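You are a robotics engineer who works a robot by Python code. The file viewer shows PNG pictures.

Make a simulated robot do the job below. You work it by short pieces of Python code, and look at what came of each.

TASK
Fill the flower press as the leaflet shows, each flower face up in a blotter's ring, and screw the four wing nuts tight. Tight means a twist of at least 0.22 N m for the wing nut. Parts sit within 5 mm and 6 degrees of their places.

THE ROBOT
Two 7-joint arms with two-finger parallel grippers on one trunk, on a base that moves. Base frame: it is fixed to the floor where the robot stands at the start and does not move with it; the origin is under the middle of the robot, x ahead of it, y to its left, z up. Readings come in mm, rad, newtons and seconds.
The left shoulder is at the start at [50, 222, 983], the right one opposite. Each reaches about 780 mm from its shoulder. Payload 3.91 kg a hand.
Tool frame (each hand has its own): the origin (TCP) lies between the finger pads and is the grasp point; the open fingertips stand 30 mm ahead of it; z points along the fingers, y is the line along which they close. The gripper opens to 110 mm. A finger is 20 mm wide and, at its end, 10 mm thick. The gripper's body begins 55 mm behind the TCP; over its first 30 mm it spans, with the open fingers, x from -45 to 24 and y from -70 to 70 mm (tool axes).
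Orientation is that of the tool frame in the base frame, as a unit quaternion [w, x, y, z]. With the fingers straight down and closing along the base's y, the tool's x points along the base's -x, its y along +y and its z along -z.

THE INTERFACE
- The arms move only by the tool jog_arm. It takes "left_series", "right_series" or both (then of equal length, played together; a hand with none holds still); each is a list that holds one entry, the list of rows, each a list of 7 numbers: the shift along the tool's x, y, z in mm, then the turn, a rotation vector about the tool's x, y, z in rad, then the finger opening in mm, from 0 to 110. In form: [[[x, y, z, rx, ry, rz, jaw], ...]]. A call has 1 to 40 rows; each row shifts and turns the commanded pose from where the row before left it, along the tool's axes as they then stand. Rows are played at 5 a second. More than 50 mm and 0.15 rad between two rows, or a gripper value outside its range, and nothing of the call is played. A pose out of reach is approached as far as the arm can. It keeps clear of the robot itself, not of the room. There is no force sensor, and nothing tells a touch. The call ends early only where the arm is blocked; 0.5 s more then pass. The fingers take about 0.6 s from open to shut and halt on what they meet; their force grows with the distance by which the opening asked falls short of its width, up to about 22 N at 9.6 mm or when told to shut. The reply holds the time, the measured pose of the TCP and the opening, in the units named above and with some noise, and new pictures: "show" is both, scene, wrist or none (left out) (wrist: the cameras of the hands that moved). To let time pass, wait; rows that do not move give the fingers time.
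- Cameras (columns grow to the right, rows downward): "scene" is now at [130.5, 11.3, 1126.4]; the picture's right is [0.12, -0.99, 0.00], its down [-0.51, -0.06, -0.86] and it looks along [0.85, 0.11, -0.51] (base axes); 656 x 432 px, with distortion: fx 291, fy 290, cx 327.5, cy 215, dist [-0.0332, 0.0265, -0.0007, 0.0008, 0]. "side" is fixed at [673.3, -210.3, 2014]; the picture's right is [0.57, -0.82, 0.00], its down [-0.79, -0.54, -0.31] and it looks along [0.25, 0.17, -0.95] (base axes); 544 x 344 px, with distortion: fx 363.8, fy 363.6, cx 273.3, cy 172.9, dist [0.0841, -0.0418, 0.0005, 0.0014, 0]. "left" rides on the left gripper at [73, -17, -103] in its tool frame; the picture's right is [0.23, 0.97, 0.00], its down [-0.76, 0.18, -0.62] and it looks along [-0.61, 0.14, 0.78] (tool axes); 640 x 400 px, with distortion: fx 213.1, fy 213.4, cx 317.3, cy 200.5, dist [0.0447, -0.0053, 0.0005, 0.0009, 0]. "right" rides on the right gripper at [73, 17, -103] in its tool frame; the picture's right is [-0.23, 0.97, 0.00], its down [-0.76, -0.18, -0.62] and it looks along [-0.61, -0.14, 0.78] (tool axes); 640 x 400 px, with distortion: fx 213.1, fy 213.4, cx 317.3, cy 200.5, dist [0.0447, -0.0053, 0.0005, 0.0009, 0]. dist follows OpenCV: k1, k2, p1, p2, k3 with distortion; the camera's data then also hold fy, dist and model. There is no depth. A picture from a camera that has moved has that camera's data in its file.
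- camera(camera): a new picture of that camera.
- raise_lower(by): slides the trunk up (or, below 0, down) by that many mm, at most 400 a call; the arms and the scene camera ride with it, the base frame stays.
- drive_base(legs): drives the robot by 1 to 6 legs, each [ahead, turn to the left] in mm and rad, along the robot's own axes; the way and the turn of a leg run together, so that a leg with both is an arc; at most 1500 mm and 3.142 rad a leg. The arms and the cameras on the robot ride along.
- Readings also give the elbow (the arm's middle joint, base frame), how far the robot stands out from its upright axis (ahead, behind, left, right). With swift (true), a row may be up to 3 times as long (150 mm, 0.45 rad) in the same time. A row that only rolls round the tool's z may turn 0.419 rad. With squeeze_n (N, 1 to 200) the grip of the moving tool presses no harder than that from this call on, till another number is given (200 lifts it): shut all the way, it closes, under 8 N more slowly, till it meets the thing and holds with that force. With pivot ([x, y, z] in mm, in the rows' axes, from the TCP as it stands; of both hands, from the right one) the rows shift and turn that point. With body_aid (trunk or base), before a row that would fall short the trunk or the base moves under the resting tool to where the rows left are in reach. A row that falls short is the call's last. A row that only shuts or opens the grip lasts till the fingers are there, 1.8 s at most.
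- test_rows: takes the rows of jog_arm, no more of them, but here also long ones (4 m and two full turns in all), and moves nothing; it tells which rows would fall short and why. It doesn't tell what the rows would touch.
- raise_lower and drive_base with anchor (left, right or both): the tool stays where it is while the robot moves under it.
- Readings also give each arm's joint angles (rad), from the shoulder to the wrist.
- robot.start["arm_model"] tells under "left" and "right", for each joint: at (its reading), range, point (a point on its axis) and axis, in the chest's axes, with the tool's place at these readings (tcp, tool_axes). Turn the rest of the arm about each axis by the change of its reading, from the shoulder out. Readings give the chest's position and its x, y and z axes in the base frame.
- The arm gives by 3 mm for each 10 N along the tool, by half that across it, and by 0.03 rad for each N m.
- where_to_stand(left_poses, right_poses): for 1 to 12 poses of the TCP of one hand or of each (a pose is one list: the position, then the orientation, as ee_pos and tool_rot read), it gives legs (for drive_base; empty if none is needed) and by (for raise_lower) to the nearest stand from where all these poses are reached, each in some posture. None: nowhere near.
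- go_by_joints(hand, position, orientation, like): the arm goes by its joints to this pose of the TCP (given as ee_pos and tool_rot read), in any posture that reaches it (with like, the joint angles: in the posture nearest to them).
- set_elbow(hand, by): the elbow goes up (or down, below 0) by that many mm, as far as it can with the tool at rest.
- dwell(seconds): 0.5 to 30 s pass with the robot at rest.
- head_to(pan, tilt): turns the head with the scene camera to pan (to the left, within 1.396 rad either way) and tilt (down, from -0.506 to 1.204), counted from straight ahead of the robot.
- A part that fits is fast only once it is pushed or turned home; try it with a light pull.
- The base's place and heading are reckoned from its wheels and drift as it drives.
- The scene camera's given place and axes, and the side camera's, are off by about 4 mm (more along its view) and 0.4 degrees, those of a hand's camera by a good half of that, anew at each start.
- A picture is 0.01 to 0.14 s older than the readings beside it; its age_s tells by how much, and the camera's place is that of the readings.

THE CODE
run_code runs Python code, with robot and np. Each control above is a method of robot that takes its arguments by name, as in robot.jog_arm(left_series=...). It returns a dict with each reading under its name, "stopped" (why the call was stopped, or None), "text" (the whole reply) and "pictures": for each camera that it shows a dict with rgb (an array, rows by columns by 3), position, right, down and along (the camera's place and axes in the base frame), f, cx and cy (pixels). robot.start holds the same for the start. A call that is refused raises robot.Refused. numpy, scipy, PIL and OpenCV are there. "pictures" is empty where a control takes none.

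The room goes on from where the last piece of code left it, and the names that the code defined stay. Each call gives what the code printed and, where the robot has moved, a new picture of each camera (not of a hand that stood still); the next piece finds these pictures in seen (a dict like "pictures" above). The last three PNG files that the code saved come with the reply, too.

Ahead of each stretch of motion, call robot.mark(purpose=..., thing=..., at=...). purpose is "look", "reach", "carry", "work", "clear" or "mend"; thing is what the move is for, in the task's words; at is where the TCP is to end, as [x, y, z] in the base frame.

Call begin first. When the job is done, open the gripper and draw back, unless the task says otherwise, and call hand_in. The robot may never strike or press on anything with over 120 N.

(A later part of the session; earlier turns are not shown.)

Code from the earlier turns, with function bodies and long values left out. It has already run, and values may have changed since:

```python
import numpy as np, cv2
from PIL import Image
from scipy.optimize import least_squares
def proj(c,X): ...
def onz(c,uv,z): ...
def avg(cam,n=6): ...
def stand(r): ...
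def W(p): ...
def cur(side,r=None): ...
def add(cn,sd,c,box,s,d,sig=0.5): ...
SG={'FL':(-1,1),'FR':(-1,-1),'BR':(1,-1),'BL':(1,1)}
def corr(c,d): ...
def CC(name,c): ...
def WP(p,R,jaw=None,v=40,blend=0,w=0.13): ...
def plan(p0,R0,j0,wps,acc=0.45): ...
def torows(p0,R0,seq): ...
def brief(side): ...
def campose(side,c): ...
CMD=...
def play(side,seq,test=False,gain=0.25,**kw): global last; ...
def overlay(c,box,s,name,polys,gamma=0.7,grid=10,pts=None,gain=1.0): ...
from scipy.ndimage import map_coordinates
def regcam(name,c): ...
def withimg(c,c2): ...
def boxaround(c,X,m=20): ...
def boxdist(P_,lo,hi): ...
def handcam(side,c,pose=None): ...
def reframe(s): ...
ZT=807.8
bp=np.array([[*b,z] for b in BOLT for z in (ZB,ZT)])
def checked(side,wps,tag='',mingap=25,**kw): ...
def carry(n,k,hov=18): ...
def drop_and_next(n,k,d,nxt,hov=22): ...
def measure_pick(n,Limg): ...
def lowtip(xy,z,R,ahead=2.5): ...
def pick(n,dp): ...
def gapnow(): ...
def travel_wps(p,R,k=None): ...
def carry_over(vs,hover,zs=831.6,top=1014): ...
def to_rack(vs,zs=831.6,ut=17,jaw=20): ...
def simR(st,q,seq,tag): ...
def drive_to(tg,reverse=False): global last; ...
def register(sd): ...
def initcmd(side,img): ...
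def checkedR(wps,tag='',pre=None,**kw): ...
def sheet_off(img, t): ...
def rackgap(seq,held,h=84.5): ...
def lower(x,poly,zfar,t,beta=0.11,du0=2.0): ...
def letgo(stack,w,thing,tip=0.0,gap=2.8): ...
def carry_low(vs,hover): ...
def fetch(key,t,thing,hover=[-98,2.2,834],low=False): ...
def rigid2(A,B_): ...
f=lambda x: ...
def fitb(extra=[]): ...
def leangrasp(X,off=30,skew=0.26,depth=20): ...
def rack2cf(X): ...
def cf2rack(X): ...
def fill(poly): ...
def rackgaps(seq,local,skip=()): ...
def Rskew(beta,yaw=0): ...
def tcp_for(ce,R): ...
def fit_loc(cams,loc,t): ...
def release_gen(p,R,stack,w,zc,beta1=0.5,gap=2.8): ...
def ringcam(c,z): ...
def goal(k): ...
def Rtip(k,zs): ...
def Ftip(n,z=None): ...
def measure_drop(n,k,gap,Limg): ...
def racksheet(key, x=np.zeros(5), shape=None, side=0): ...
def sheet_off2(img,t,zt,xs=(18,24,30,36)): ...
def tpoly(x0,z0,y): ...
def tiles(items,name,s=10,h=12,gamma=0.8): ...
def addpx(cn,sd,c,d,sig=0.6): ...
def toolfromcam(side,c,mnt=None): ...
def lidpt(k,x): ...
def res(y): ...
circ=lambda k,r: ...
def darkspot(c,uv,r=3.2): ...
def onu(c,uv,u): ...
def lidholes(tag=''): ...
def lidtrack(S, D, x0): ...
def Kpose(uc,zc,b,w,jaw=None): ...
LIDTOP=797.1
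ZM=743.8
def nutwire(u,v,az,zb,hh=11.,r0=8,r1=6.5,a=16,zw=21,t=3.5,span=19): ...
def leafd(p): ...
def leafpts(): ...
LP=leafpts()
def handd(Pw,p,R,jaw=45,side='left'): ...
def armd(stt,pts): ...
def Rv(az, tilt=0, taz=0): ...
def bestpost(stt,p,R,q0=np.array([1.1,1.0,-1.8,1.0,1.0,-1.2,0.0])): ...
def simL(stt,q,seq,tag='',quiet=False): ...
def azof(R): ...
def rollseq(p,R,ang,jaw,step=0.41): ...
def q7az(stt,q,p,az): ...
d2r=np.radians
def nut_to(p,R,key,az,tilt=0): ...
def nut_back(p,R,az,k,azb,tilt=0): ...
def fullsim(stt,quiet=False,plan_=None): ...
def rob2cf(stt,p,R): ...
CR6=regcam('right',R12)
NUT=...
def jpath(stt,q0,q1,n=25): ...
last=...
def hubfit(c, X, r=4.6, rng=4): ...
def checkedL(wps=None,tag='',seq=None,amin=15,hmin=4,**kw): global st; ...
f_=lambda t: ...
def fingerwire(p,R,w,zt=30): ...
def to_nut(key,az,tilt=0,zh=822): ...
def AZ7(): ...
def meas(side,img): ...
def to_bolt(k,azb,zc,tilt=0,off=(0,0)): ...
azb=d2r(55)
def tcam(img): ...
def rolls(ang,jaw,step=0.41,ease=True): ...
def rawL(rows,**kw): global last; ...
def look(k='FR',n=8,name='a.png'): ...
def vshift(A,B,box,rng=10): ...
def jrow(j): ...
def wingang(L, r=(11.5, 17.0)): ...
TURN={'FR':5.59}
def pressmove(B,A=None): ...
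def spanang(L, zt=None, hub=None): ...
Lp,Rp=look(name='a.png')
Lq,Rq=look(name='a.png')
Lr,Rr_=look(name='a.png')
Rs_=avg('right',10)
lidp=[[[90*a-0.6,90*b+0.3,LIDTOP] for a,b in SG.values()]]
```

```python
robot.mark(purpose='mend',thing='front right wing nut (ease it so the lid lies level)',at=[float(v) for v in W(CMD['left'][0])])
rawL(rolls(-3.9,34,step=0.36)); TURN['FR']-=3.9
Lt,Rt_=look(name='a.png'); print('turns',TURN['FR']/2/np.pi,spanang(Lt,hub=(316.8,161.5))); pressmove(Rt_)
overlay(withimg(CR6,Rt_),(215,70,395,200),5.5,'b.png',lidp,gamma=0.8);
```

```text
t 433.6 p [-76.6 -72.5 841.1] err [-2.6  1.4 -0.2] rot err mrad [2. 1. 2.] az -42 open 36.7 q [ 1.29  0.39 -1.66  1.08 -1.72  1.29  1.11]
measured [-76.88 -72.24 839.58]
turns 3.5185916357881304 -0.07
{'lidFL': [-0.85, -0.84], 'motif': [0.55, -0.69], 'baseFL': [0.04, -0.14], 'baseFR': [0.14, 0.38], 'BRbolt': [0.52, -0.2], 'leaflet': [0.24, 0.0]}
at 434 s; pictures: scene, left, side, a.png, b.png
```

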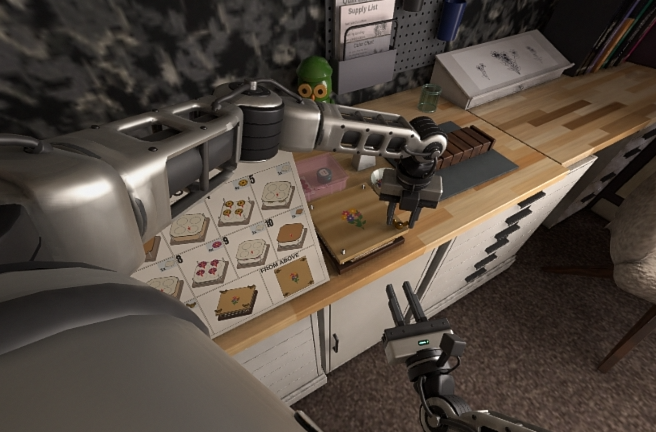

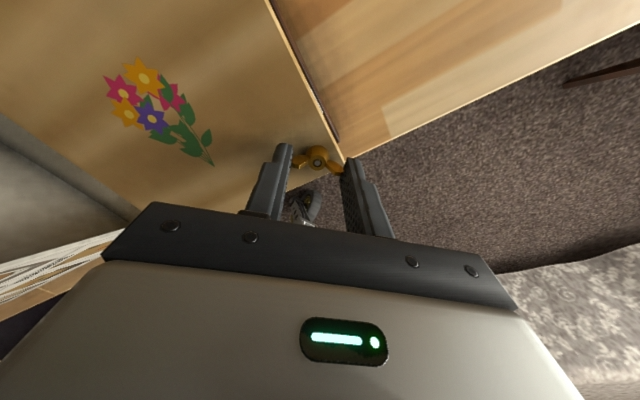

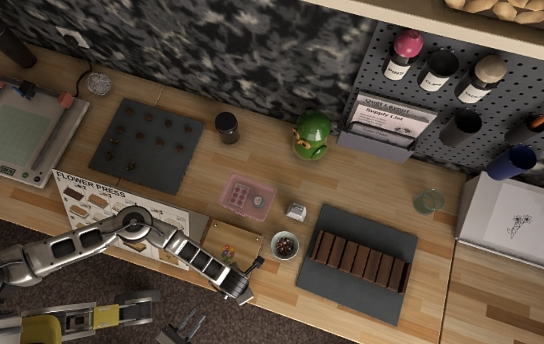

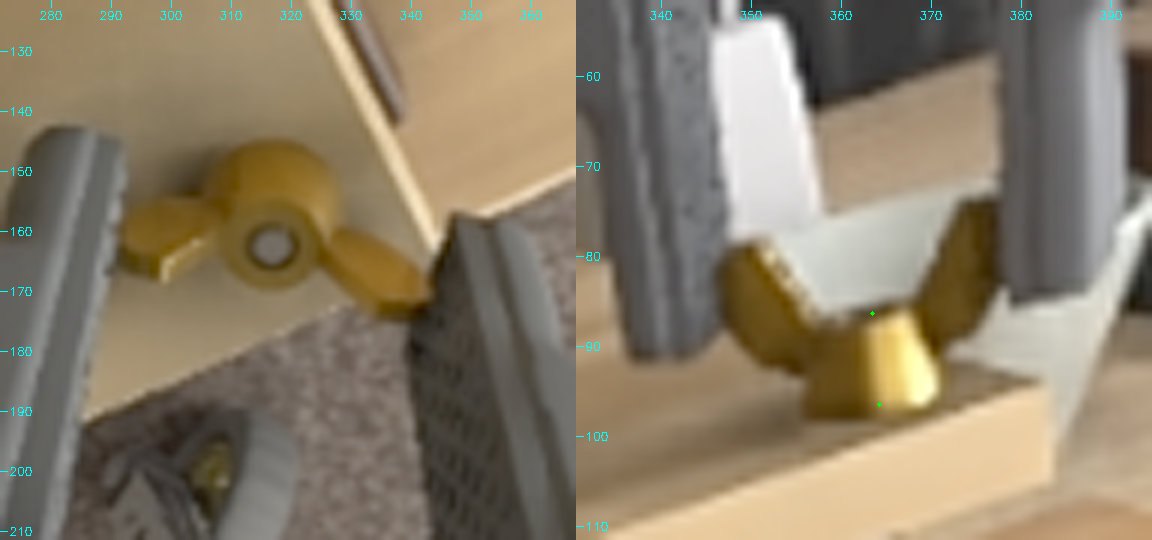

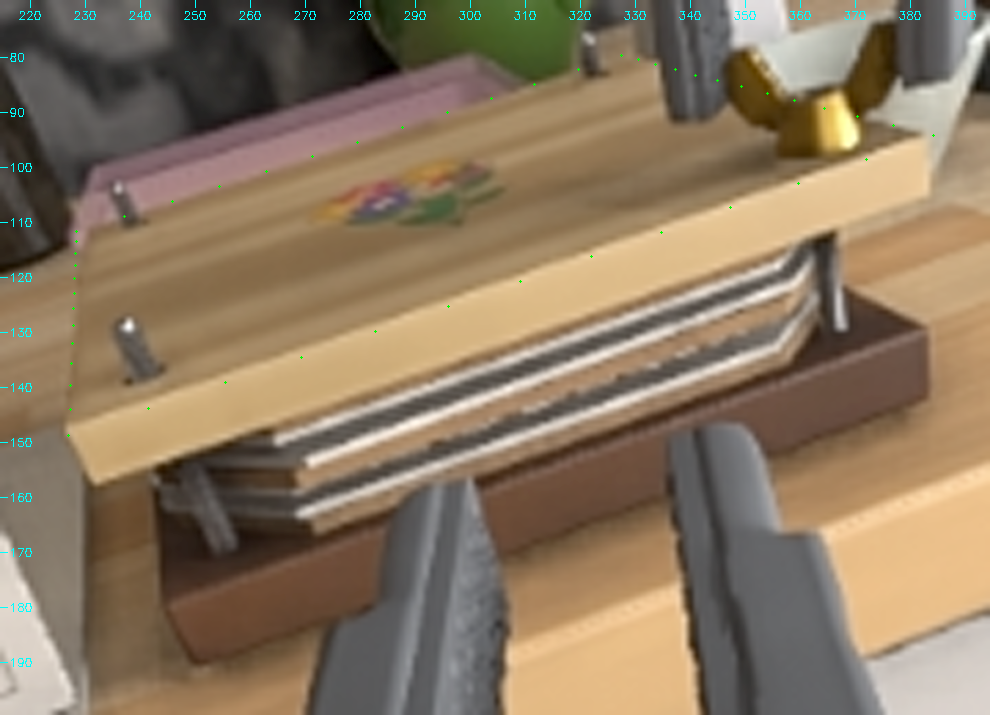

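```python
def handd2(Pw,p,R,jaw=45):
    L=(np.atleast_2d(Pw)-p)@R
    return np.minimum(handd(Pw,p,R,jaw),boxdist(L,[-45,-70,-90],[24,70,-55]))
def clr(tip,R,jaw=45,big=True):
    p=tip-30*R[:,2]; return min((handd2 if big else handd)(LP,p,R,jaw).min()-2.5,leafd(p-190*R[:,2])[0]-52)
azs=np.radians(np.arange(-270,106,15))
print(' '*16,' '.join('%4d'%round(np.degrees(a)) for a in azs))
for nm,b,opts in (('FL',(-74,74),[(0,0),(6,-150),(8,-150),(8,-120),(10,-135)]),('BL',(74,74),[(0,0),(12,-55),(15,-55),(18,-55),(15,-35),(15,-75)])):
    for tilt,taz in opts:
        print('%s %2d %4d big  '%(nm,tilt,taz),' '.join('%4d'%clr(np.array([*b,808.]),Rv(az,d2r(tilt),d2r(taz))) for az in azs))
    for tilt in (12,20):
        print('%s cone %2d      '%(nm,tilt),' '.join('%4d'%clr(np.array([*b,808.]),Rv(az,d2r(tilt),az)) for az in azs))
```

```text
-270 -255 -240 -225 -210 -195 -180 -165 -150 -135 -120 -105  -90  -75  -60  -45  -30  -15    0   15   30   45   60   75   90  105
FL  0    0 big     13    9    9    5    0    4   10   19   26   30   22   11    2    9    9    5    6    4    5    3   15   29   37   30   13    9
FL  6 -150 big     22   18    9    6    7    6   12   20   26   32   32   19   13   18    9    6    7    6   12   20   26   32   37   33   22   18
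FL  8 -150 big     25   18    9    7    7    7   13   20   27   32   36   22   17   18    9    7    7    7   13   20   27   32   37   34   25   18
FL  8 -120 big     26   18    9    7    8    7   13   21   27   32   36   24   13   18    9    7    8    7   13   20   27   32   38   33   26   18
FL 10 -135 big     27   18    9    8    8    7   14   21   27   32   38   26   19   18    9    8    8    7   14   21   27   32   38   34   27   18
FL cone 12         -1    7    7    4    6    5   12   20   27   33   38   31   14   12    9    5   -1    4   -2  -20  -14    2   24   10   -1    7
FL cone 20         -2    7    6    3    6    6   13   21   28   34   39   34   26   15    9    6   -1   -2    5  -17  -15  -12    8   -2   -2    7
BL  0    0 big    -12  -23  -11   -4   -4   -4   -4   -4   -4   -4   -4   -4   -4   -4   -4   -4   -4   -4   -4   -4   -4   -4   -4   -4  -12  -23
BL 12  -55 big      0  -16  -17    2   22   34   19    6   10    9    4    1   10   26   31   28   20   17   10    3   10    9    6   15    0  -16
BL 15  -55 big      3  -14  -13    6   26   38   22   13   17   16   11    6   14   31   39   36   27   25   12    8   17   16   13   20    3  -14
BL 18  -55 big      6  -10   -6   11   31   43   27   20   23   23   18   12   19   35   45   44   35   31   15   14   22   23   20   24    6  -10
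BL 15  -35 big     13   -5  -20   -5   15   36   31   15   13   16   12    9   11   27   36   36   31   23   20    6   13   16   12   16   13   -5
BL 15  -75 big     -7  -20   -3   15   34   28   13   12   16   11    8    6   16   32   38   31   25   19    4    8   16   11   13   11   -7  -20
BL cone 12        -31  -33  -29  -22  -13   -4   -2   -2   -2   -2   -2   -1   12   27   31   29   24   17    8    3   -2   -6  -16  -24  -31  -33
BL cone 20        -39  -38  -24  -10   -2   -2   -2   -2   -2   -2   -2    8   25   39   49   50   45   37   28   19    7   -1   -5  -23  -39  -38
at 434 s; pictures: none, as the robot has not moved
```

```python
def to_nut(key,az,tilt=0,zh=822,jaw=48):
    p,R=CMD['left']; u,v=NUT[key][:2]; Rn=Rv(az,tilt,az); a0=azof(R); a0+=2*np.pi*round((last['left_joint angles'][6]-1.8-a0)/(2*np.pi)); pg=np.array([u,v,zh-30.])-30*Rn[:,2]
    f=lambda t:Rv(a0+t*(az-a0),tilt*t,az)
    w=[WP(p+[0,0,28],R,jaw,v=20,blend=12)]
    if p[1]>20: w.append(WP([p[0]+10,-25,890],f(0.1),jaw,blend=40))
    w.append(WP([205,10,890],f(0.45),jaw,blend=70))
    if v>400: w.append(WP([max(u,228),330,875],f(0.85),jaw,blend=70))
    return w+[WP(pg+[0,0,22],Rn,jaw,blend=12),WP(pg,Rn,jaw,v=15)]
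def nutview(L,key,name='a.png'):
    pm,Rm=meas('left',L); cl=handcam('left',L,(pm,Rm)); H=hubfit(cl,np.array([*NUT[key][:2],755.]))
    im=L['rgb'].astype(float); yel=(im[...,0]-im[...,2])/(im[...,0]+im[...,2]+15); prof=[(9,-4),(11,-1),(12,3),(14,2),(14,6),(16,5),(16,8),(13,8),(10,1),(17.5,6),(15,9.5)]
    an=d2r(NUT[key][2])+np.arange(-0.8,0.8,0.01); sc=[]
    for a in an:
        e=np.array([np.cos(a),np.sin(a),0]); uv=proj(cl,np.array([H+s_*e*rr+[0,0,zz] for rr,zz in prof for s_ in (1,-1)])); sc.append(map_coordinates(yel,[uv[:,1],uv[:,0]],order=1).mean())
    a=an[np.argmax(np.convolve(sc,np.hanning(21),'same'))]
    q_=proj(cl,[H])[0]; bxn=(int(q_[0])-40,int(q_[1])-30,int(q_[0])+40,int(q_[1])+30)
    overlay(cl,bxn,10,name,nutwire(H[0],H[1],a,ZM,r0=8.7,a=14.8,zw=21.3),gamma=0.6); print('hand',pm.round(1),'hub',H.round(1),'wings',np.degrees(a).round(1)); return pm,H,a
robot.mark(purpose='clear',thing='front right wing nut',at=[float(v) for v in W(CMD['left'][0]+[0,0,28])])
rawL(jrow(48))
robot.mark(purpose='reach',thing='second wing nut',at=[float(v) for v in W(np.array([256,549,782.]))])
az=d2r(-2.5); checkedL(to_nut('n1',az),'n1',gain=0.5)
Ln=avg('left',8); pm,H,wa=nutview(Ln,'n1')
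```

```text
t 434.3 p [-75.5 -71.8 839. ] err [-1.5  2.  -2.3] rot err mrad [4. 1. 4.] az -42 open 47.4 q [ 1.29  0.39 -1.66  1.08 -1.72  1.29  1.11]
n1      rows 26 err 0.0 arm 56/84 hand 71/149 margin 0.51(j4) dq 0.17 q7 0.0..1.1 [ 1.05  1.69 -2.05  0.99 -0.81  0.84  0.04] [  32.  554. 1194.]
left t 439.9 stop None p [255.1 549.2 820.3] z [ 0. -0. -1.] y [-0.05 -1.    0.  ] open 47.4 q [ 1.05  1.69 -2.08  0.98 -0.78  0.83  0.02] elb [  30.  548. 1196.]
   rows 26 err [-0.9  0.2 -1.7] [-0.6 -4.  -2.2] mrad chest z 1193.9
hand [255.9 549.2 821.3] hub [255.8 548.4 755. ] wings 89.2
at 440 s; pictures: scene, left, side, a.png
```

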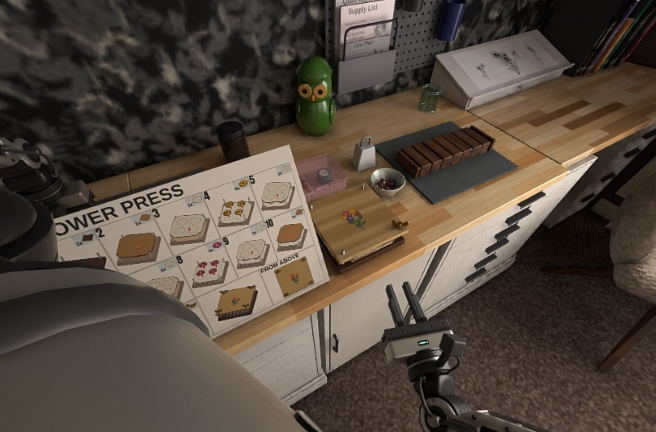

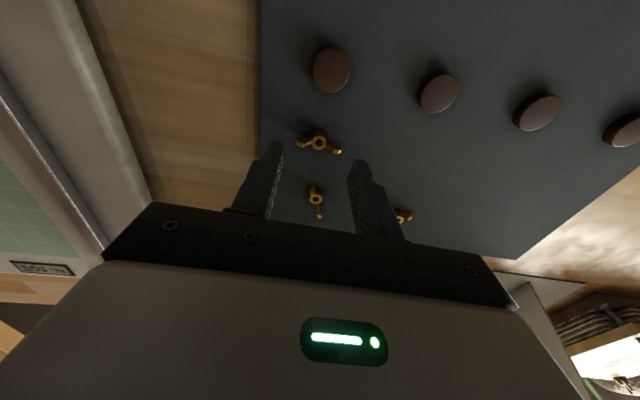

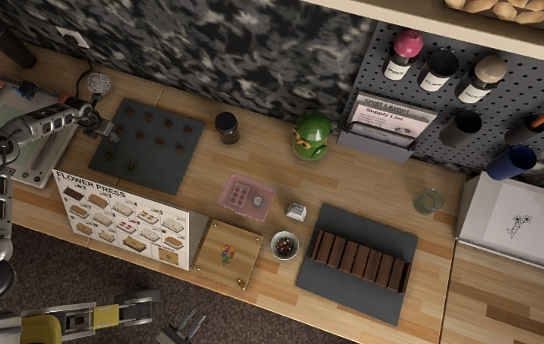

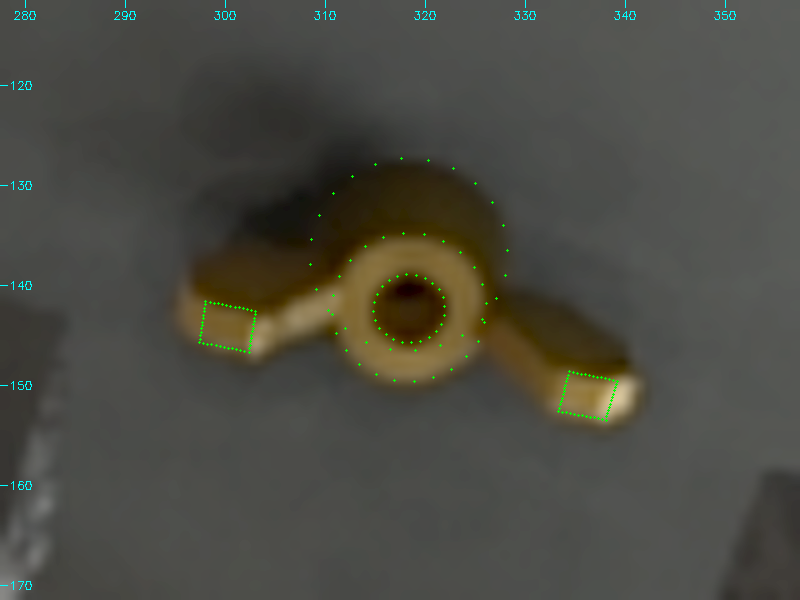

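```python
def picknut(pm,H,wa,az,tilt=0,zt=8.0):
    az2=wa-np.pi/2; az2+=np.pi*round((az-az2)/np.pi); p,R=CMD['left']; Rn=Rv(az2,tilt,az2)
    # the tool's axis goes through the nut's axis at the height of the wing tips (16 mm)
    c=np.array([H[0],H[1],ZM+16]); pg=c-Rn[:,2]*(30-(16-zt)/np.cos(tilt))
    checkedL([WP(p+(pg-pm),Rn,48,v=14)],'down',gain=0.0)
    rawL(jrow(0)); L=avg('left',6); pm2,Rm2=meas('left',L); tc=handcam('left',L,(pm2,Rm2)); H2=hubfit(tc,np.array([H[0],H[1],755.]))
    hub=Rm2.T@(H2-pm2); print('hub in tool',hub.round(2),'tips over mat',(pm2+30*Rm2[:,2])[2]-ZM)
    assert 35<last['left_opening']<38
    p,R=CMD['left']; play('left',[(p+[0,0,z],R,0.) for z in (4,12,20)],gain=0.0); L2=avg('left',4); sh=vshift(L,L2,(303,155,331,175),3); print('nut shift in hand',sh)
    assert 35<last['left_opening']<38
    return hub,L2,az2
hub,Lin,az=picknut(pm,H,wa,az)
def to_bolt(k,azb,zc,tilt=0,off=(0,0)):
    p,R=CMD['left']; az=azof(R); az+=2*np.pi*round((last['left_joint angles'][6]-0.5-az)/(2*np.pi)); g=SG[k]; Rb=Rv(azb,tilt,azb); f=lambda t:Rv(az+(azb-az)*t,tilt,az+(azb-az)*t)
    pb=np.array([74*g[0]+off[0],74*g[1]+off[1],zc-30.])-30*Rb[:,2]
    w=[WP([p[0],p[1]-5,845],R,v=25,blend=20)]
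    if p[1]>380: w.append(WP([max(p[0],235),310,875],f(0.15),blend=60))
    w.append(WP([220,10,895],f(0.55),blend=70))
    if k[1]=='L': w.append(WP([pb[0]+25,-25,895],f(0.95),blend=40))
    return w+[WP(pb+[0,0,28],Rb,blend=15),WP(pb,Rb,v=15)]
robot.mark(purpose='carry',thing='second wing nut to the back right bolt',at=[float(v) for v in W(np.array([74,-74,839.]))])
azb=d2r(85); checkedL(to_bolt('BR',azb,866,off=(1,0)),'carry',gain=0.0)
def boltview(k,name='a.png'):
    L=avg('left',10); Rr_=avg('right',8); pm,Rm=meas('left',L); g=SG[k]; B=np.array([[74*g[0],74*g[1],z] for z in (ZT,LIDTOP)]); print('hand',pm.round(2),'nut shift in hand',vshift(Lin,L,(303,155,331,175),3))
    cl=handcam('left',L,(pm,Rm)); a=overlay(cl,(285,125,350,190),10,name,[],pts=B,gamma=0.6)
    cr=withimg(CR6,Rr_); q=proj(cr,B)[0]; bx=(int(q[0])-22,int(q[1])-38,int(q[0])+22,int(q[1])+12); nb=pm+Rm@hub-[0,0,11.2]
    b=overlay(cr,bx,13,name,nutwire(nb[0],nb[1],azof(Rm)+np.pi/2,nb[2],r0=8.7,a=14.8,zw=21.3)[:1],pts=B,gamma=0.7); Image.fromarray(np.concatenate([a,b],1)).save(name); return L,Rr_,pm,Rm
La,Ra,pm,Rm=boltview('BR')
```

```text
down    rows 4 err 0.0 arm 65/65 hand 152/161 margin 0.32(j3) dq 0.11 q7 -0.1..0.0 [ 0.98  1.53 -2.24  0.84 -0.46  0.76 -0.11] [  46.  520. 1168.]
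left t 441.2 stop None p [256.7 548.9 783.1] z [ 0. -0. -1.] y [-0.01 -1.    0.  ] open 47.4 q [ 0.96  1.54 -2.23  0.84 -0.44  0.76 -0.12] elb [  47.  518. 1169.]
   rows 4 err [1.2 0.6 1.4] [-0.3 -2.   0. ] mrad chest z 1193.9
t 441.7 p [256.8 548.8 782.9] err [1.3 0.5 1.2] rot err mrad [-0.  2. -0.] az -1 open 36.1 q [ 0.96  1.54 -2.23  0.84 -0.44  0.76 -0.12]
hub in tool [-0.67 -0.2  26.36] tips over mat 7.564249593364366
left t 442.7 stop None p [255.9 548.9 802.2] z [ 0. -0. -1.] y [-0.01 -1.    0.  ] open 36.1 q [ 1.02  1.62 -2.15  0.92 -0.64  0.78 -0.02] elb [  40.  534. 1185.]
   rows 3 err [0.4 0.6 0.5] [-0.3 -2.   0. ] mrad chest z 1193.9
nut shift in hand [ 0.01 -0.  ]
carry   rows 24 err 6.5 arm 68/89 hand 72/81 margin 0.06(j4) dq 0.37 q7 0.0..2.5 [ 1.33  0.15 -1.54  0.09 -1.59  1.35  2.54] [ -77.  153. 1123.]
Traceback (most recent call last):
  File "code179", line 22, in <module>
    azb=d2r(85); checkedL(to_bolt('BR',azb,866,off=(1,0)),'carry',gain=0.0)
                 ~~~~~~~~^^^^^^^^^^^^^^^^^^^^^^^^^^^^^^^^^^^^^^^^^^^^^^^^^^
  File "code147", line 14, in checkedL
    r=simL(st,last['left_joint angles'],seq,tag); assert r['err']<1 and r['arm']>=amin and r['hand']>=hmin,r
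                                                         ^^^^^^^^^^^^^^^^^^^^^^^^^^^^^^^^^^^^^^^^^^^^^^^^^
AssertionError: {'q': array([ 1.33,  0.15, -1.54,  0.09, -1.59,  1.35,  2.54]), 'err': np.float64(6.542274769682618), 'arm': np.float64(68.32045388061482), 'hand': np.float64(71.72167564551978), 'mg': np.float64(0.05671485651615396), 'dq': np.float64(0.36571275598355646), 'q7': (np.float64(0.038789223687333174), np.float64(2.536710990762957))}
at 443 s; pictures: scene, left, side
```

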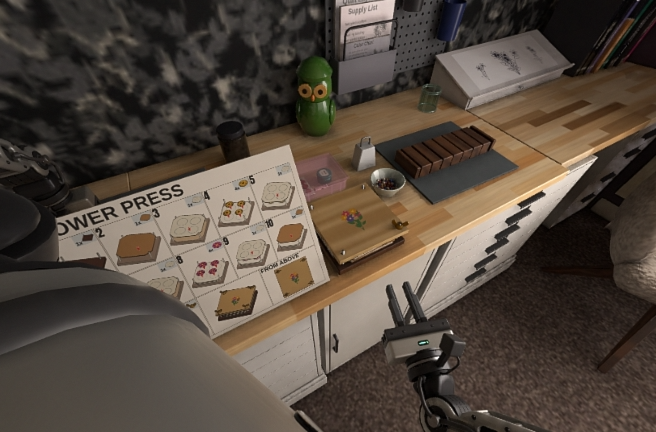

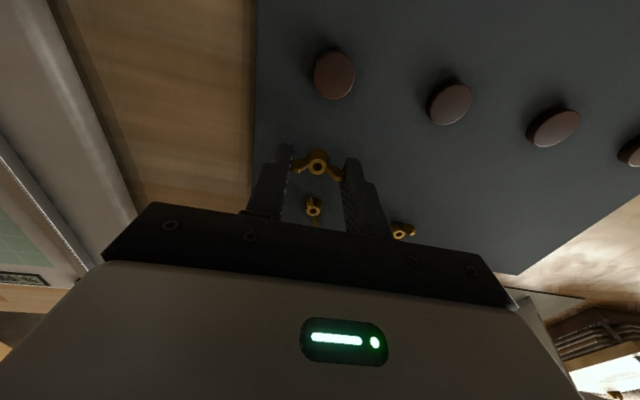

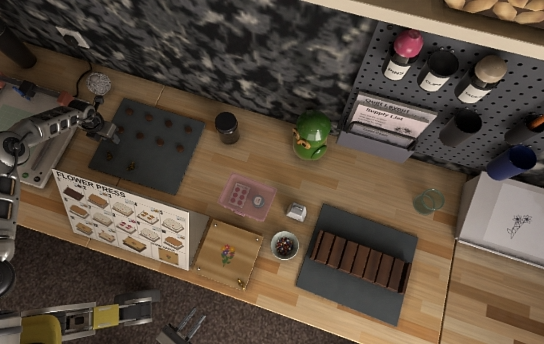

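```python
def to_bolt(k,azb,zc,tilt=0,off=(0,0),via=(190,50,890)):
    p,R=CMD['left']; az=azof(R); az+=2*np.pi*round((last['left_joint angles'][6]-0.5-az)/(2*np.pi)); g=SG[k]; Rb=Rv(azb,tilt,azb); f=lambda t:Rv(az+(azb-az)*t,tilt,az+(azb-az)*t)
    pb=np.array([74*g[0]+off[0],74*g[1]+off[1],zc-30.])-30*Rb[:,2]
    w=[WP([p[0],p[1]-5,845],R,v=25,blend=20)]
    if p[1]>380: w.append(WP([max(p[0],235),310,875],f(0.15),blend=60))
    w.append(WP(via,f(0.55),blend=60))
    if k[1]=='L': w.append(WP([pb[0]+25,-25,895],f(0.95),blend=40))
    return w+[WP(pb+[0,0,28],Rb,blend=15),WP(pb,Rb,v=15)]
st=stand(last); print(st)
for via in ((190,50,890),(175,50,890),(165,60,895)):
    seq=plan(*CMD['left'],0,to_bolt('BR',d2r(85),866,off=(1,0),via=via)); r=simL(st,last['left_joint angles'],seq,str(via)); p_,R_,_=seq[-1]
    simL(st,r['q'],plan(p_,R_,0,[WP(p_-[0,0,30],R_)]),' down'); print(robot.test_rows(left_series=[torows(*CMD['left'],seq)])['text'][:200])
```

```text
(np.float64(-447.7665450883611), np.float64(347.28152029636084), -1.1091939948816065, np.float64(1193.9))
(190, 50, 890) rows 23 err 0.0 arm 64/70 hand 56/81 margin 0.42(j4) dq 0.17 q7 0.0..2.8 [ 1.32  0.32 -1.54  0.45 -1.63  1.34  2.73] [ -34.  184. 1124.]
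 down   rows 3 err 0.3 arm 67/72 hand 81/83 margin 0.10(j4) dq 0.14 q7 2.6..2.7 [ 1.28  0.17 -1.52  0.14 -1.61  1.28  2.56] [ -73.  160. 1109.]
every row is in reach
(175, 50, 890) rows 23 err 0.0 arm 62/70 hand 44/81 margin 0.42(j4) dq 0.17 q7 0.0..2.8 [ 1.32  0.32 -1.53  0.45 -1.64  1.34  2.73] [ -34.  185. 1123.]
 down   rows 3 err 0.3 arm 67/72 hand 81/83 margin 0.10(j4) dq 0.14 q7 2.6..2.7 [ 1.28  0.17 -1.51  0.14 -1.62  1.28  2.56] [ -73.  160. 1109.]
every row is in reach
(165, 60, 895) rows 23 err 0.0 arm 63/69 hand 33/81 margin 0.42(j4) dq 0.16 q7 0.0..2.8 [ 1.32  0.32 -1.52  0.45 -1.65  1.34  2.72] [ -34.  185. 1123.]
 down   rows 3 err 0.3 arm 67/72 hand 81/83 margin 0.10(j4) dq 0.14 q7 2.6..2.7 [ 1.27  0.17 -1.51  0.14 -1.63  1.28  2.56] [ -73.  160. 1109.]
every row is in reach
at 443 s; pictures: scene, side
```

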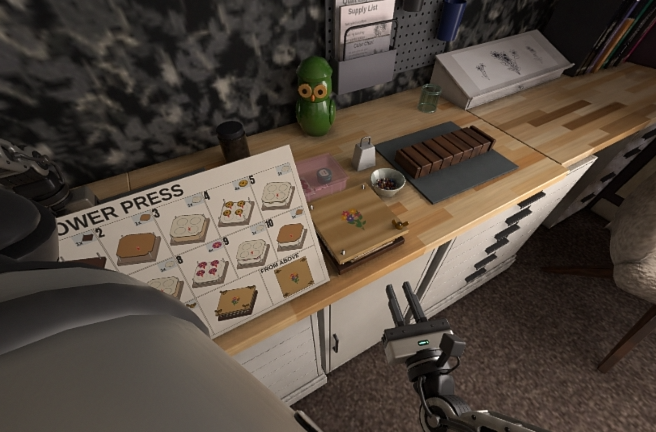

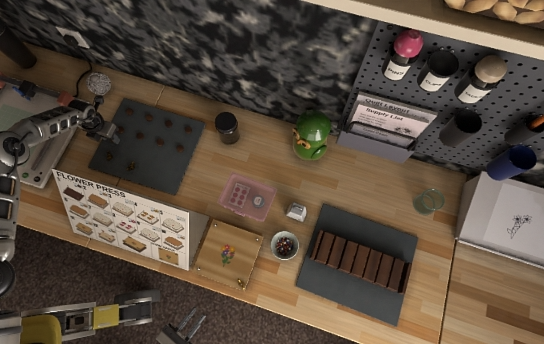

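```python
azb=d2r(80); checkedL(to_bolt('BR',azb,868,off=(1,0)),'carry',gain=0.0)
pL0=cur('left')[0]; pR0=cur('right')[0]
last=robot.drive_base(legs=[[0,-0.13]],anchor='both'); print(last['stopped'],np.round(stand(last),3)); brief('left'); brief('right'); print(cur('left')[0]-pL0,cur('right')[0]-pR0)
def boltview(k,name='a.png'):
    L=avg('left',10); Rr_=avg('right',8); pm,Rm=meas('left',L); g=SG[k]; B=np.array([[74*g[0],74*g[1],z] for z in (ZT,LIDTOP)]); print('hand',pm.round(2),'nut shift in hand',vshift(Lin,L,(303,155,331,175),3))
    cl=handcam('left',L,(pm,Rm)); a=overlay(cl,(285,125,350,190),10,name,[],pts=B,gamma=0.6)
    cr=withimg(CR6,Rr_); q=proj(cr,B)[0]; bx=(int(q[0])-22,int(q[1])-38,int(q[0])+22,int(q[1])+12); nb=pm+Rm@hub-[0,0,11.2]
    b=overlay(cr,bx,13,name,nutwire(nb[0],nb[1],azof(Rm)+np.pi/2,nb[2],r0=8.7,a=14.8,zw=21.3)[:1],pts=B,gamma=0.7); Image.fromarray(np.concatenate([a,b],1)).save(name); return L,Rr_,pm,Rm
La,Ra,pm,Rm=boltview('BR'); Sa=avg('scene',6)
overlay(CC('right',Ra),(215,50,395,200),5.5,'b.png',[],pts=bp,gamma=0.8); c_=CC('scene',Sa); bxs=boxaround(c_,bp,15); overlay(c_,bxs,7,'c.png',[],pts=bp); print(bxs)
```

```text
carry   rows 23 err 0.0 arm 64/70 hand 57/81 margin 0.43(j4) dq 0.16 q7 0.0..2.7 [ 1.33  0.33 -1.54  0.46 -1.63  1.34  2.64] [ -33.  185. 1125.]
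left t 447.7 stop None p [ 74.9 -73.9 868. ] z [ 0.  0. -1.] y [ 0.98 -0.17  0.  ] open 36.1 q [ 1.31  0.34 -1.48  0.49 -1.69  1.35  2.66] elb [ -32.  187. 1120.]
   rows 23 err [-0.1  0.1  0. ] [ 1.1 -1.7  1.3] mrad chest z 1195.0
None [-447.72  347.06   -1.25 1194.9 ]
left t 449.8 stop None p [ 72.2 -75.8 867. ] z [ 0.  0. -1.] y [ 0.98 -0.18  0.  ] open 36.1 q [ 1.27  0.66 -1.48  0.83 -1.69  1.35  2.82] elb [  12.  197. 1122.]
right t 449.8 stop None p [-218.3   31.1  797.1] z [ 0.94 -0.33  0.  ] y [-0.33 -0.94  0.  ] open 23.2 q [ 0.82  0.16 -2.1   1.32 -1.35 -0.96 -0.72] elb [-603.   21.  988.]
[-2.65 -1.91 -1.  ] [-2.02 -1.04 -0.3 ]
hand [ 71.9  -75.53 866.29] nut shift in hand [ 0.44 -2.43]
(262, 167, 381, 276)
at 450 s; pictures: scene, right, left, side, a.png, b.png, c.png
```

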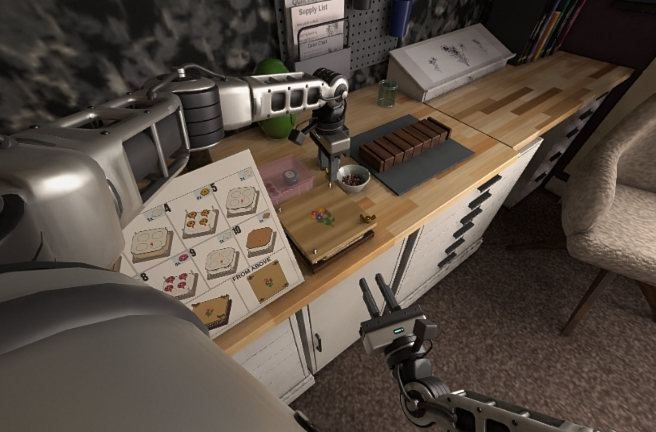

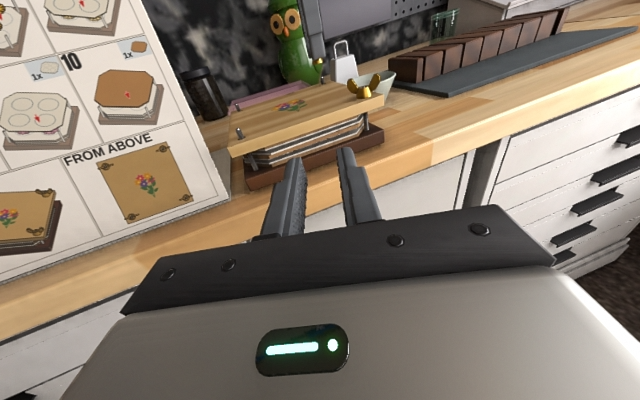

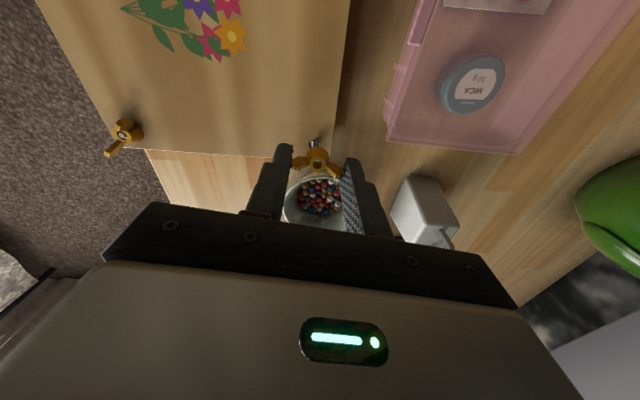

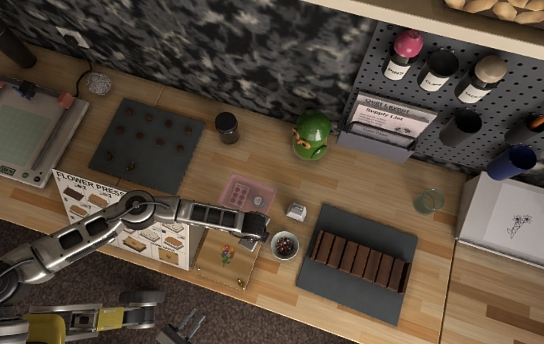

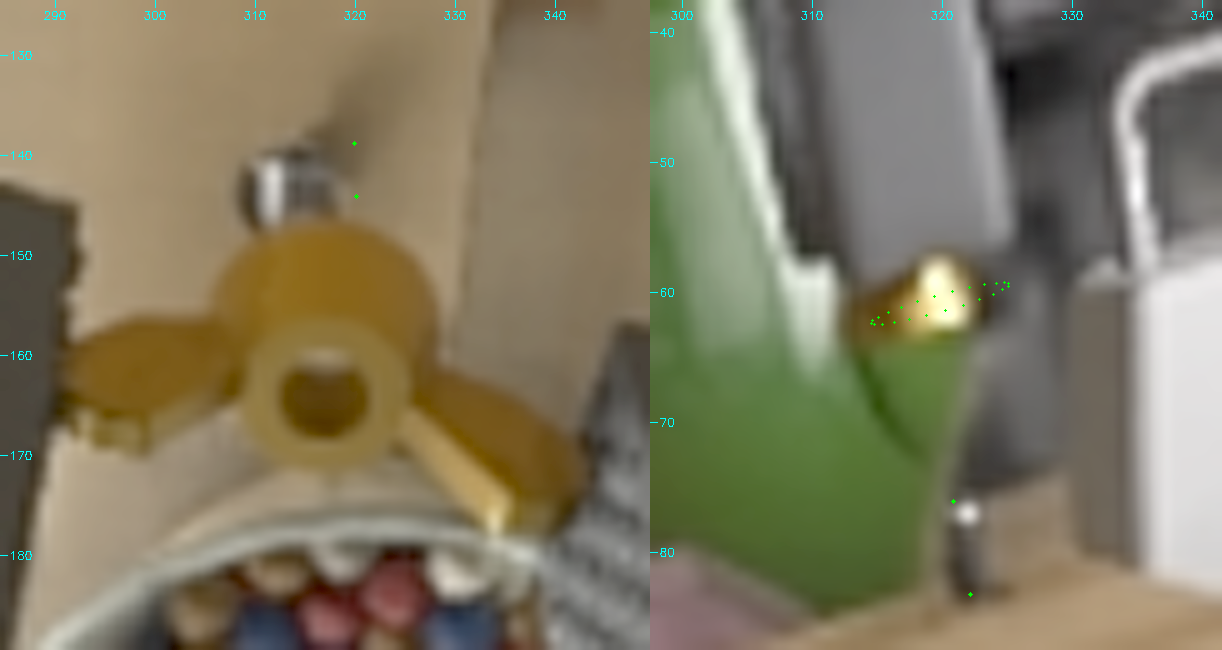

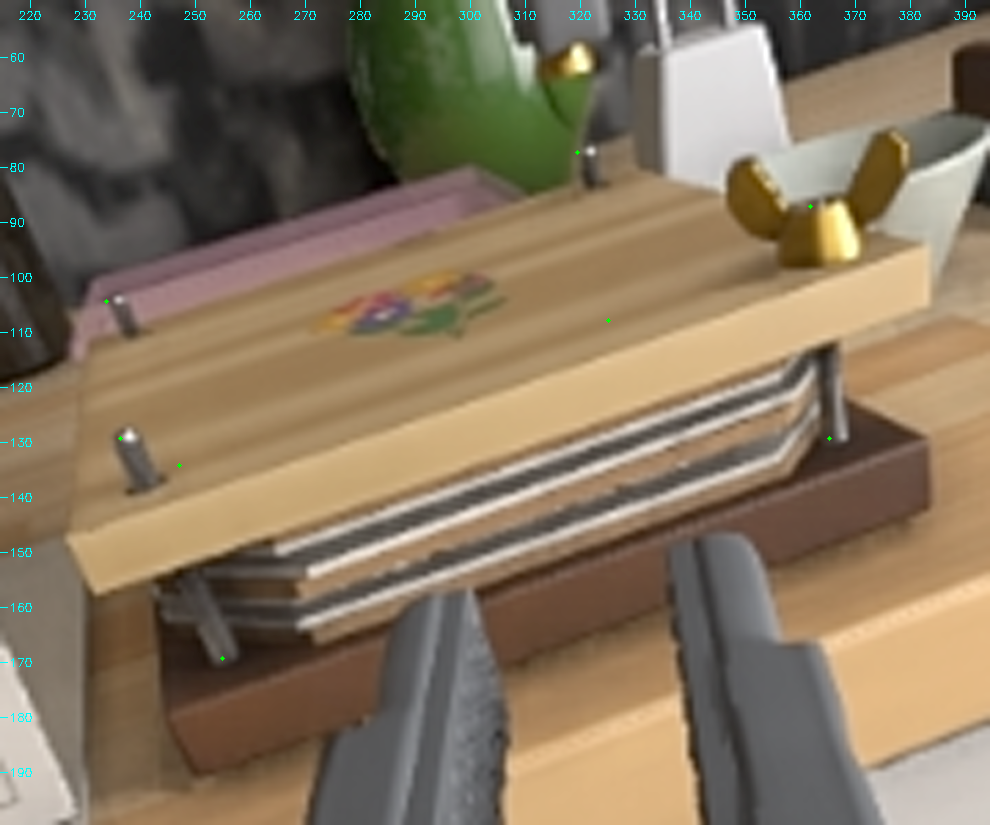

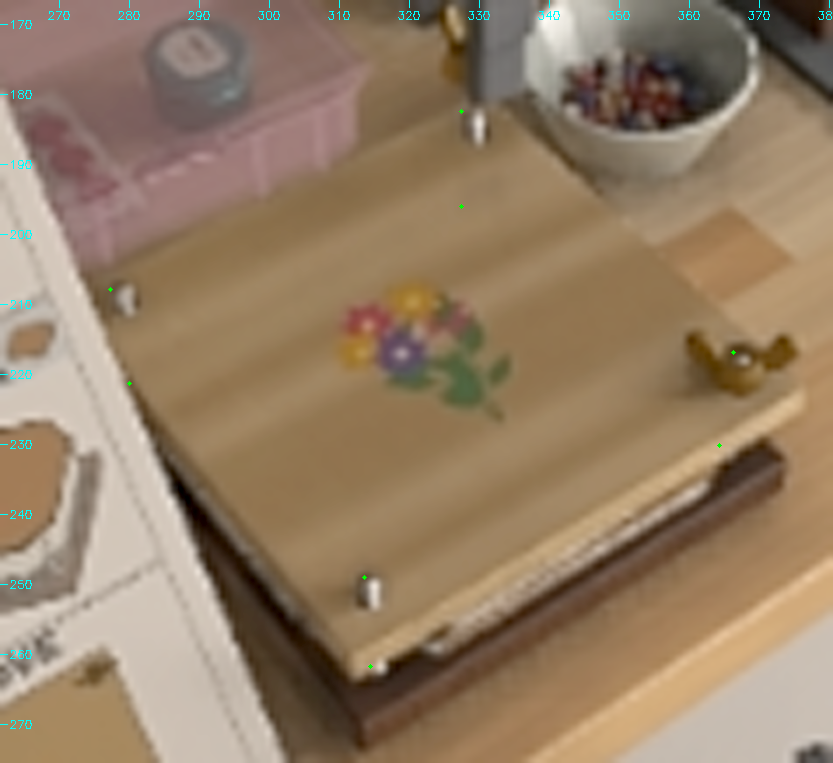

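```python
add('scene',7,Sa,bxs,7,dict(tFL=(370,578),tBL=(124,286),tBR=(478,113),tFR=(740,356)))
add('scene',7,Sa,bxs,7,dict(cFL=(360,717),cFR=(785,463)),sig=1.0)
add('right',7,Ra,(215,50,395,200),5.5,dict(tFL=(128,430),tBL=(119,297),tBR=(590,147),bFL=(226,661),bFR=(838,438)),sig=0.7)
add('right',7,Ra,(215,50,395,200),5.5,dict(cFL=(170,712),cFR=(929,436)),sig=1.5)
register(7); st=stand(last); initcmd('right',Ra); initcmd('left',La); CSn=regcam('scene',Sa); CR6=regcam('right',Ra); R13=Ra
tc=tcam(La); wire=lambda h:[np.array(w)*[1,1,-1]+[0,0,0] for w in nutwire(h[0],h[1],np.pi/2,-(h[2]+11.2),hh=11.2,r0=8.7,a=14.8,zw=21.3)]
a=overlay(tc,(282,135,352,190),8,'a.png',wire(hub),gamma=0.6); b=overlay(tcam(Lin),(282,135,352,190),8,'a.png',wire(hub),gamma=0.6,gain=1.5); Image.fromarray(np.concatenate([b,a],1)).save('a.png')
La,Ra,pm,Rm=boltview('BR','b.png')
```

```text
stand frame [687.5458, -37.4821, 0.23] rms 0.48 max 1.5 view shifts [[-0.1, -0.1, -0.1], [0.1, 0.1, 0.1]]
stand [-452.39  341.59   -1.23 1194.9 ]
right [-217.2    30.05  796.84]
left [ 74.95 -71.55 866.53]
hand [ 74.84 -71.46 866.29] nut shift in hand [ 0.46 -2.46]
at 450 s; pictures: a.png, b.png
```

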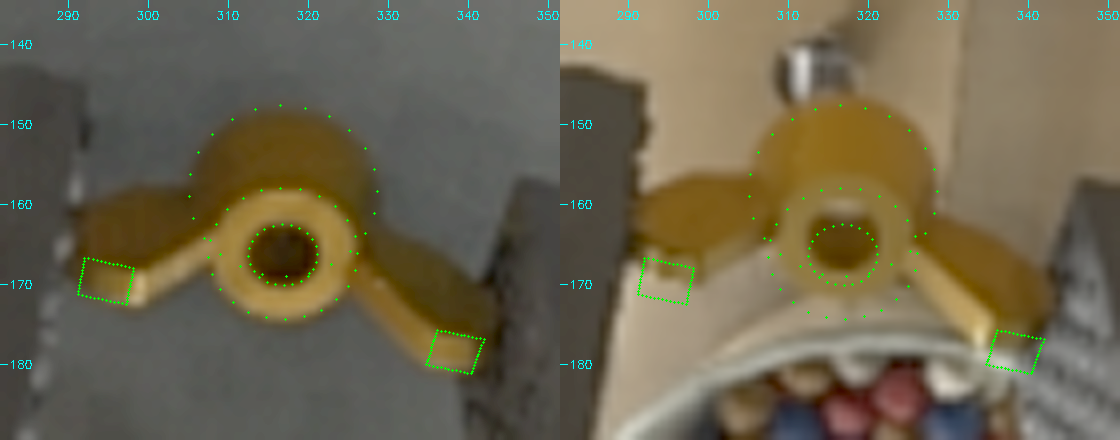

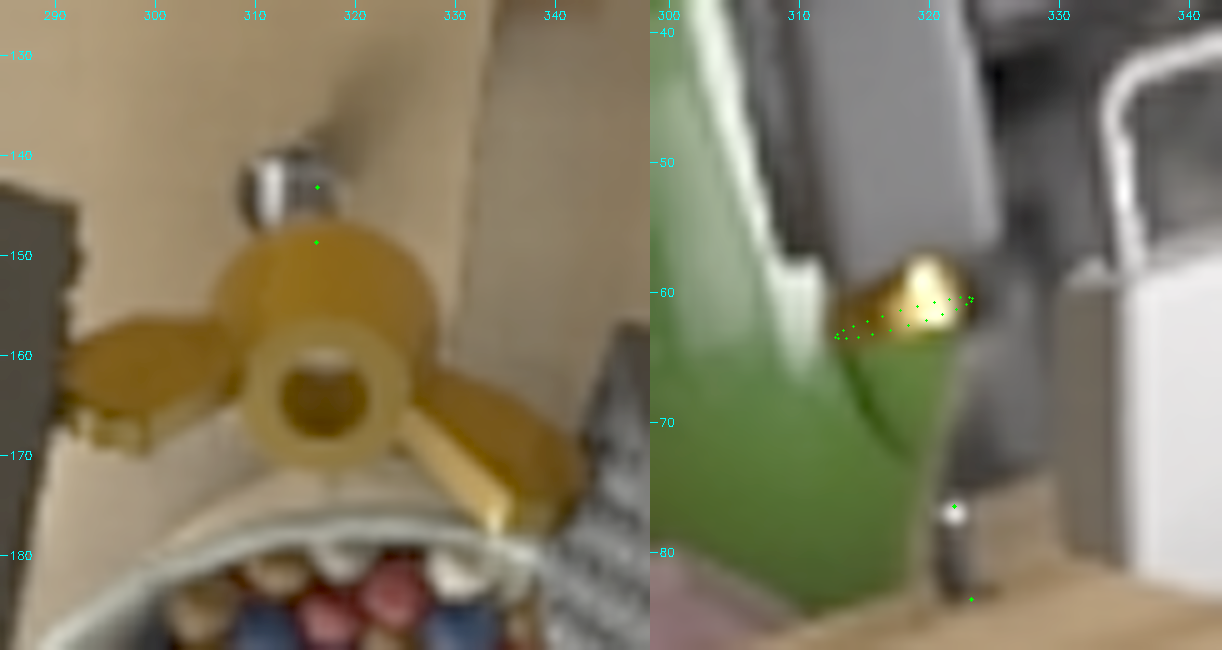

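```python
tc=tcam(La); b0=proj(tc,[hub+[0,0,11.2]])[0]; nb=onz(tc,np.array([b0+[0.1,-0.8]]),39.6); print('nut base in tool',nb)
bl=onz(tc,np.array([[313.9,142.9]]),pm[2]-797.0); print('bolt in tool',bl,'by readings',Rm.T@(np.array([74,-74,797.])-pm))
dxy=Rm@[bl[0]-nb[0],bl[1]-nb[1],0]; print(dxy, dxy@[np.cos(d2r(72)),np.sin(d2r(72)),0])
p,R=CMD['left']; R=Rv(azof(R)); dz=(ZT+nb[2])-pm[2]
play('left',[(p+[dxy[0]*f,dxy[1]*f,z],R,0.) for f,z in ((0.7,-4),(1,-10),(1,dz+4),(1,dz+1.5))],gain=0.0)
Lb,Rb,pm,Rm=boltview('BR')
```

```text
nut base in tool [-1.06 -0.04 39.6 ]
bolt in tool [-3.01 -2.35 69.29] by readings [-2.77 -0.36 69.29]
[-2.6  -1.55 -0.  ] -2.2739948331939157
left t 451.0 stop None p [ 74.3 -71.5 849.3] z [ 0.  0. -1.] y [ 0.99 -0.16  0.  ] open 36.1 q [ 1.24  0.63 -1.48  0.79 -1.69  1.31  2.8 ] elb [   5.  195. 1115.]
   rows 4 err [1.9 1.6 0.2] [ 1.1 -1.7 -1.6] mrad chest z 1194.9
hand [ 73.55 -71.77 849.09] nut shift in hand [ 0.2  -2.45]
at 451 s; pictures: scene, left, side, a.png
```

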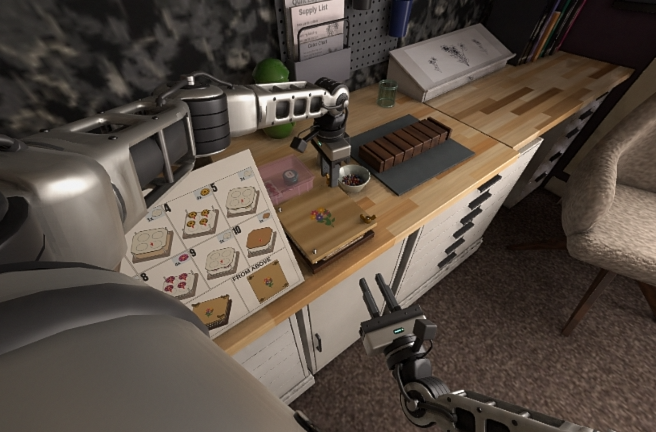

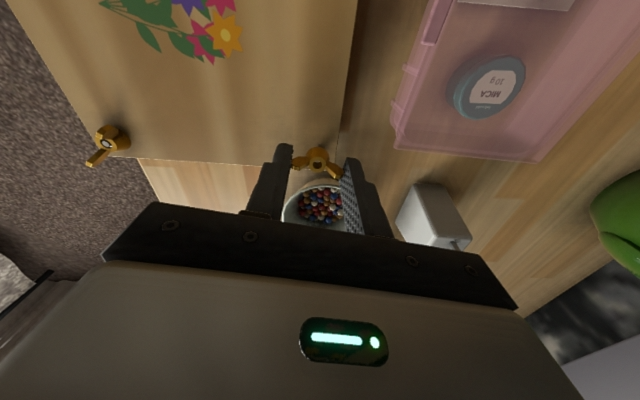

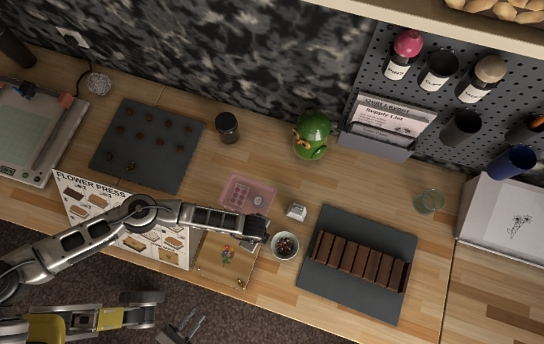

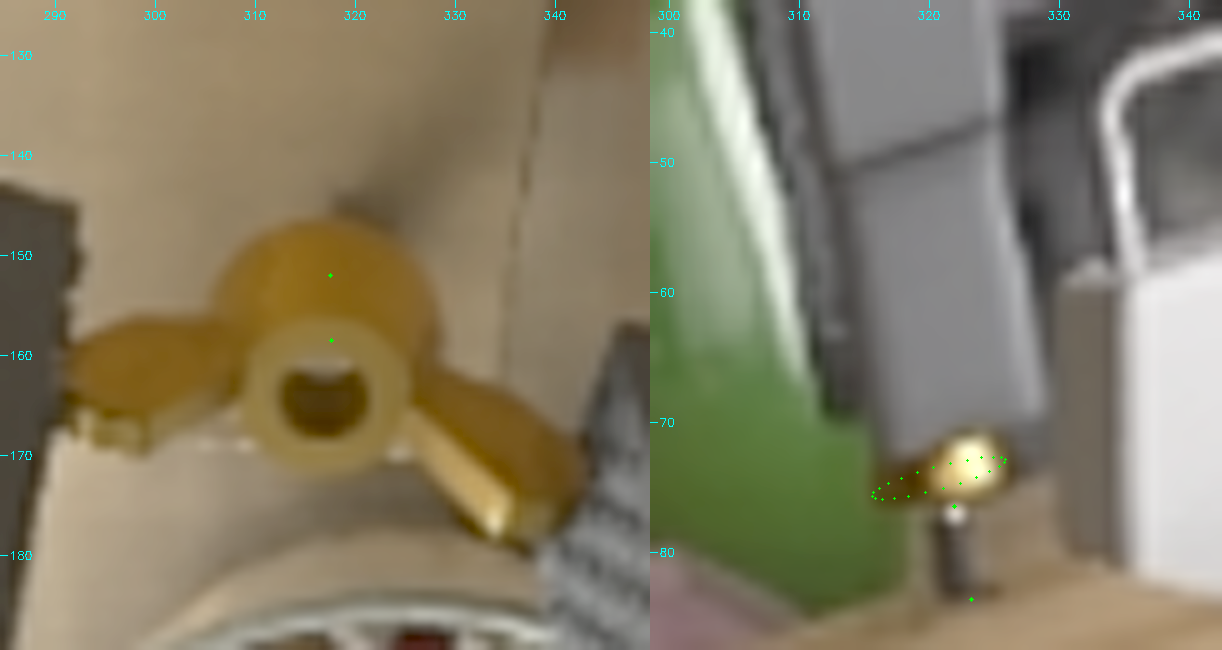

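```python
def robomask(uv,w=37):
    # True where the hand camera sees the world (not fingers, nut or housing)
    x,y=uv[:,0],uv[:,1]
    return (x>3)&(x<636)&(y>3)&(y<195+0.12*(x-150))&~((x>250)&(x<385)&(y>137+0.22*np.maximum(0,x-330)))
def camtrack(Lr,cr_,L,c0,z=797.0):
    g=np.arange(-100,100.1,1.5); A,B=np.meshgrid(g,g); X=np.c_[A.ravel(),B.ravel(),np.full(A.size,z)]
    m=(np.hypot(X[:,0]-5,X[:,1])<42)|((np.abs(X[:,:2]).max(1)>85)&(np.abs(X[:,:2]).max(1)<93.5)); X=X[m]
    ok=robomask(proj(cr_,X))&robomask(proj(c0,X))&((X-c0['position'])@c0['along']>30); X=X[ok]
    def prep(c): 
        im=np.log(c['rgb'].astype(np.float32)+10); return cv2.GaussianBlur(im,(0,0),0.8)-cv2.GaussianBlur(im,(0,0),3.5)
    a,b=prep(Lr),prep(L); sm=lambda im,c:(lambda uv:np.stack([map_coordinates(im[...,k],[uv[:,1],uv[:,0]],order=1) for k in range(3)],1))(proj(c,X))
    ref=sm(a,cr_); sg=np.array([2,2,1.5,.003,.003,.003]); y0=np.zeros(6)
    s=least_squares(lambda y:np.r_[(sm(b,corr(c0,y*sg))-ref).ravel()/0.08,y],y0,loss='soft_l1',jac='3-point',diff_step=None,x_scale=1.0)
    return corr(c0,s.x*sg),len(X),np.sqrt(np.mean(s.fun**2))
def setref(L,k,uv):
    # camera pose of the hover picture, shifted so that the bolt's foot is where it is seen
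    c=handcam('left',L,meas2(L)); g=SG[k]; X=onz(c,np.array([uv],float),797.0); c['position']=c['position']+np.array([74*g[0],74*g[1],797.])-X; return c
def meas2(L): return campose('left',L)
def boltintool(L,k,ref):
    c,n,r=camtrack(ref[0],ref[1],L,handcam('left',L,meas2(L))); pt,Rt=toolfromcam('left',c); g=SG[k]
    b=Rt.T@(np.array([74*g[0],74*g[1],ZT])-pt); print('tracked TCP',pt.round(2),'bolt tip in tool',b.round(2),'pts',n,'rms',round(r,2)); return b,pt,Rt
REF=(La,setref(La,'BR',(313.9,142.9))); boltintool(La,'BR',REF); b,pt,Rt=boltintool(Lb,'BR',REF); print(nb, 'move', (Rt@[b[0]-nb[0],b[1]-nb[1],0]).round(2))
```

```text
tracked TCP [ 76.84 -71.65 866.06] bolt tip in tool [-2.88 -2.38 58.26] pts 2367 rms 0.01
tracked TCP [ 74.77 -73.02 848.31] bolt tip in tool [-1.28 -0.58 40.5 ] pts 2323 rms 0.47
[-1.06 -0.04 39.6 ] move [-0.57 -0.13 -0.  ]
at 451 s; pictures: none, as the robot has not moved
```

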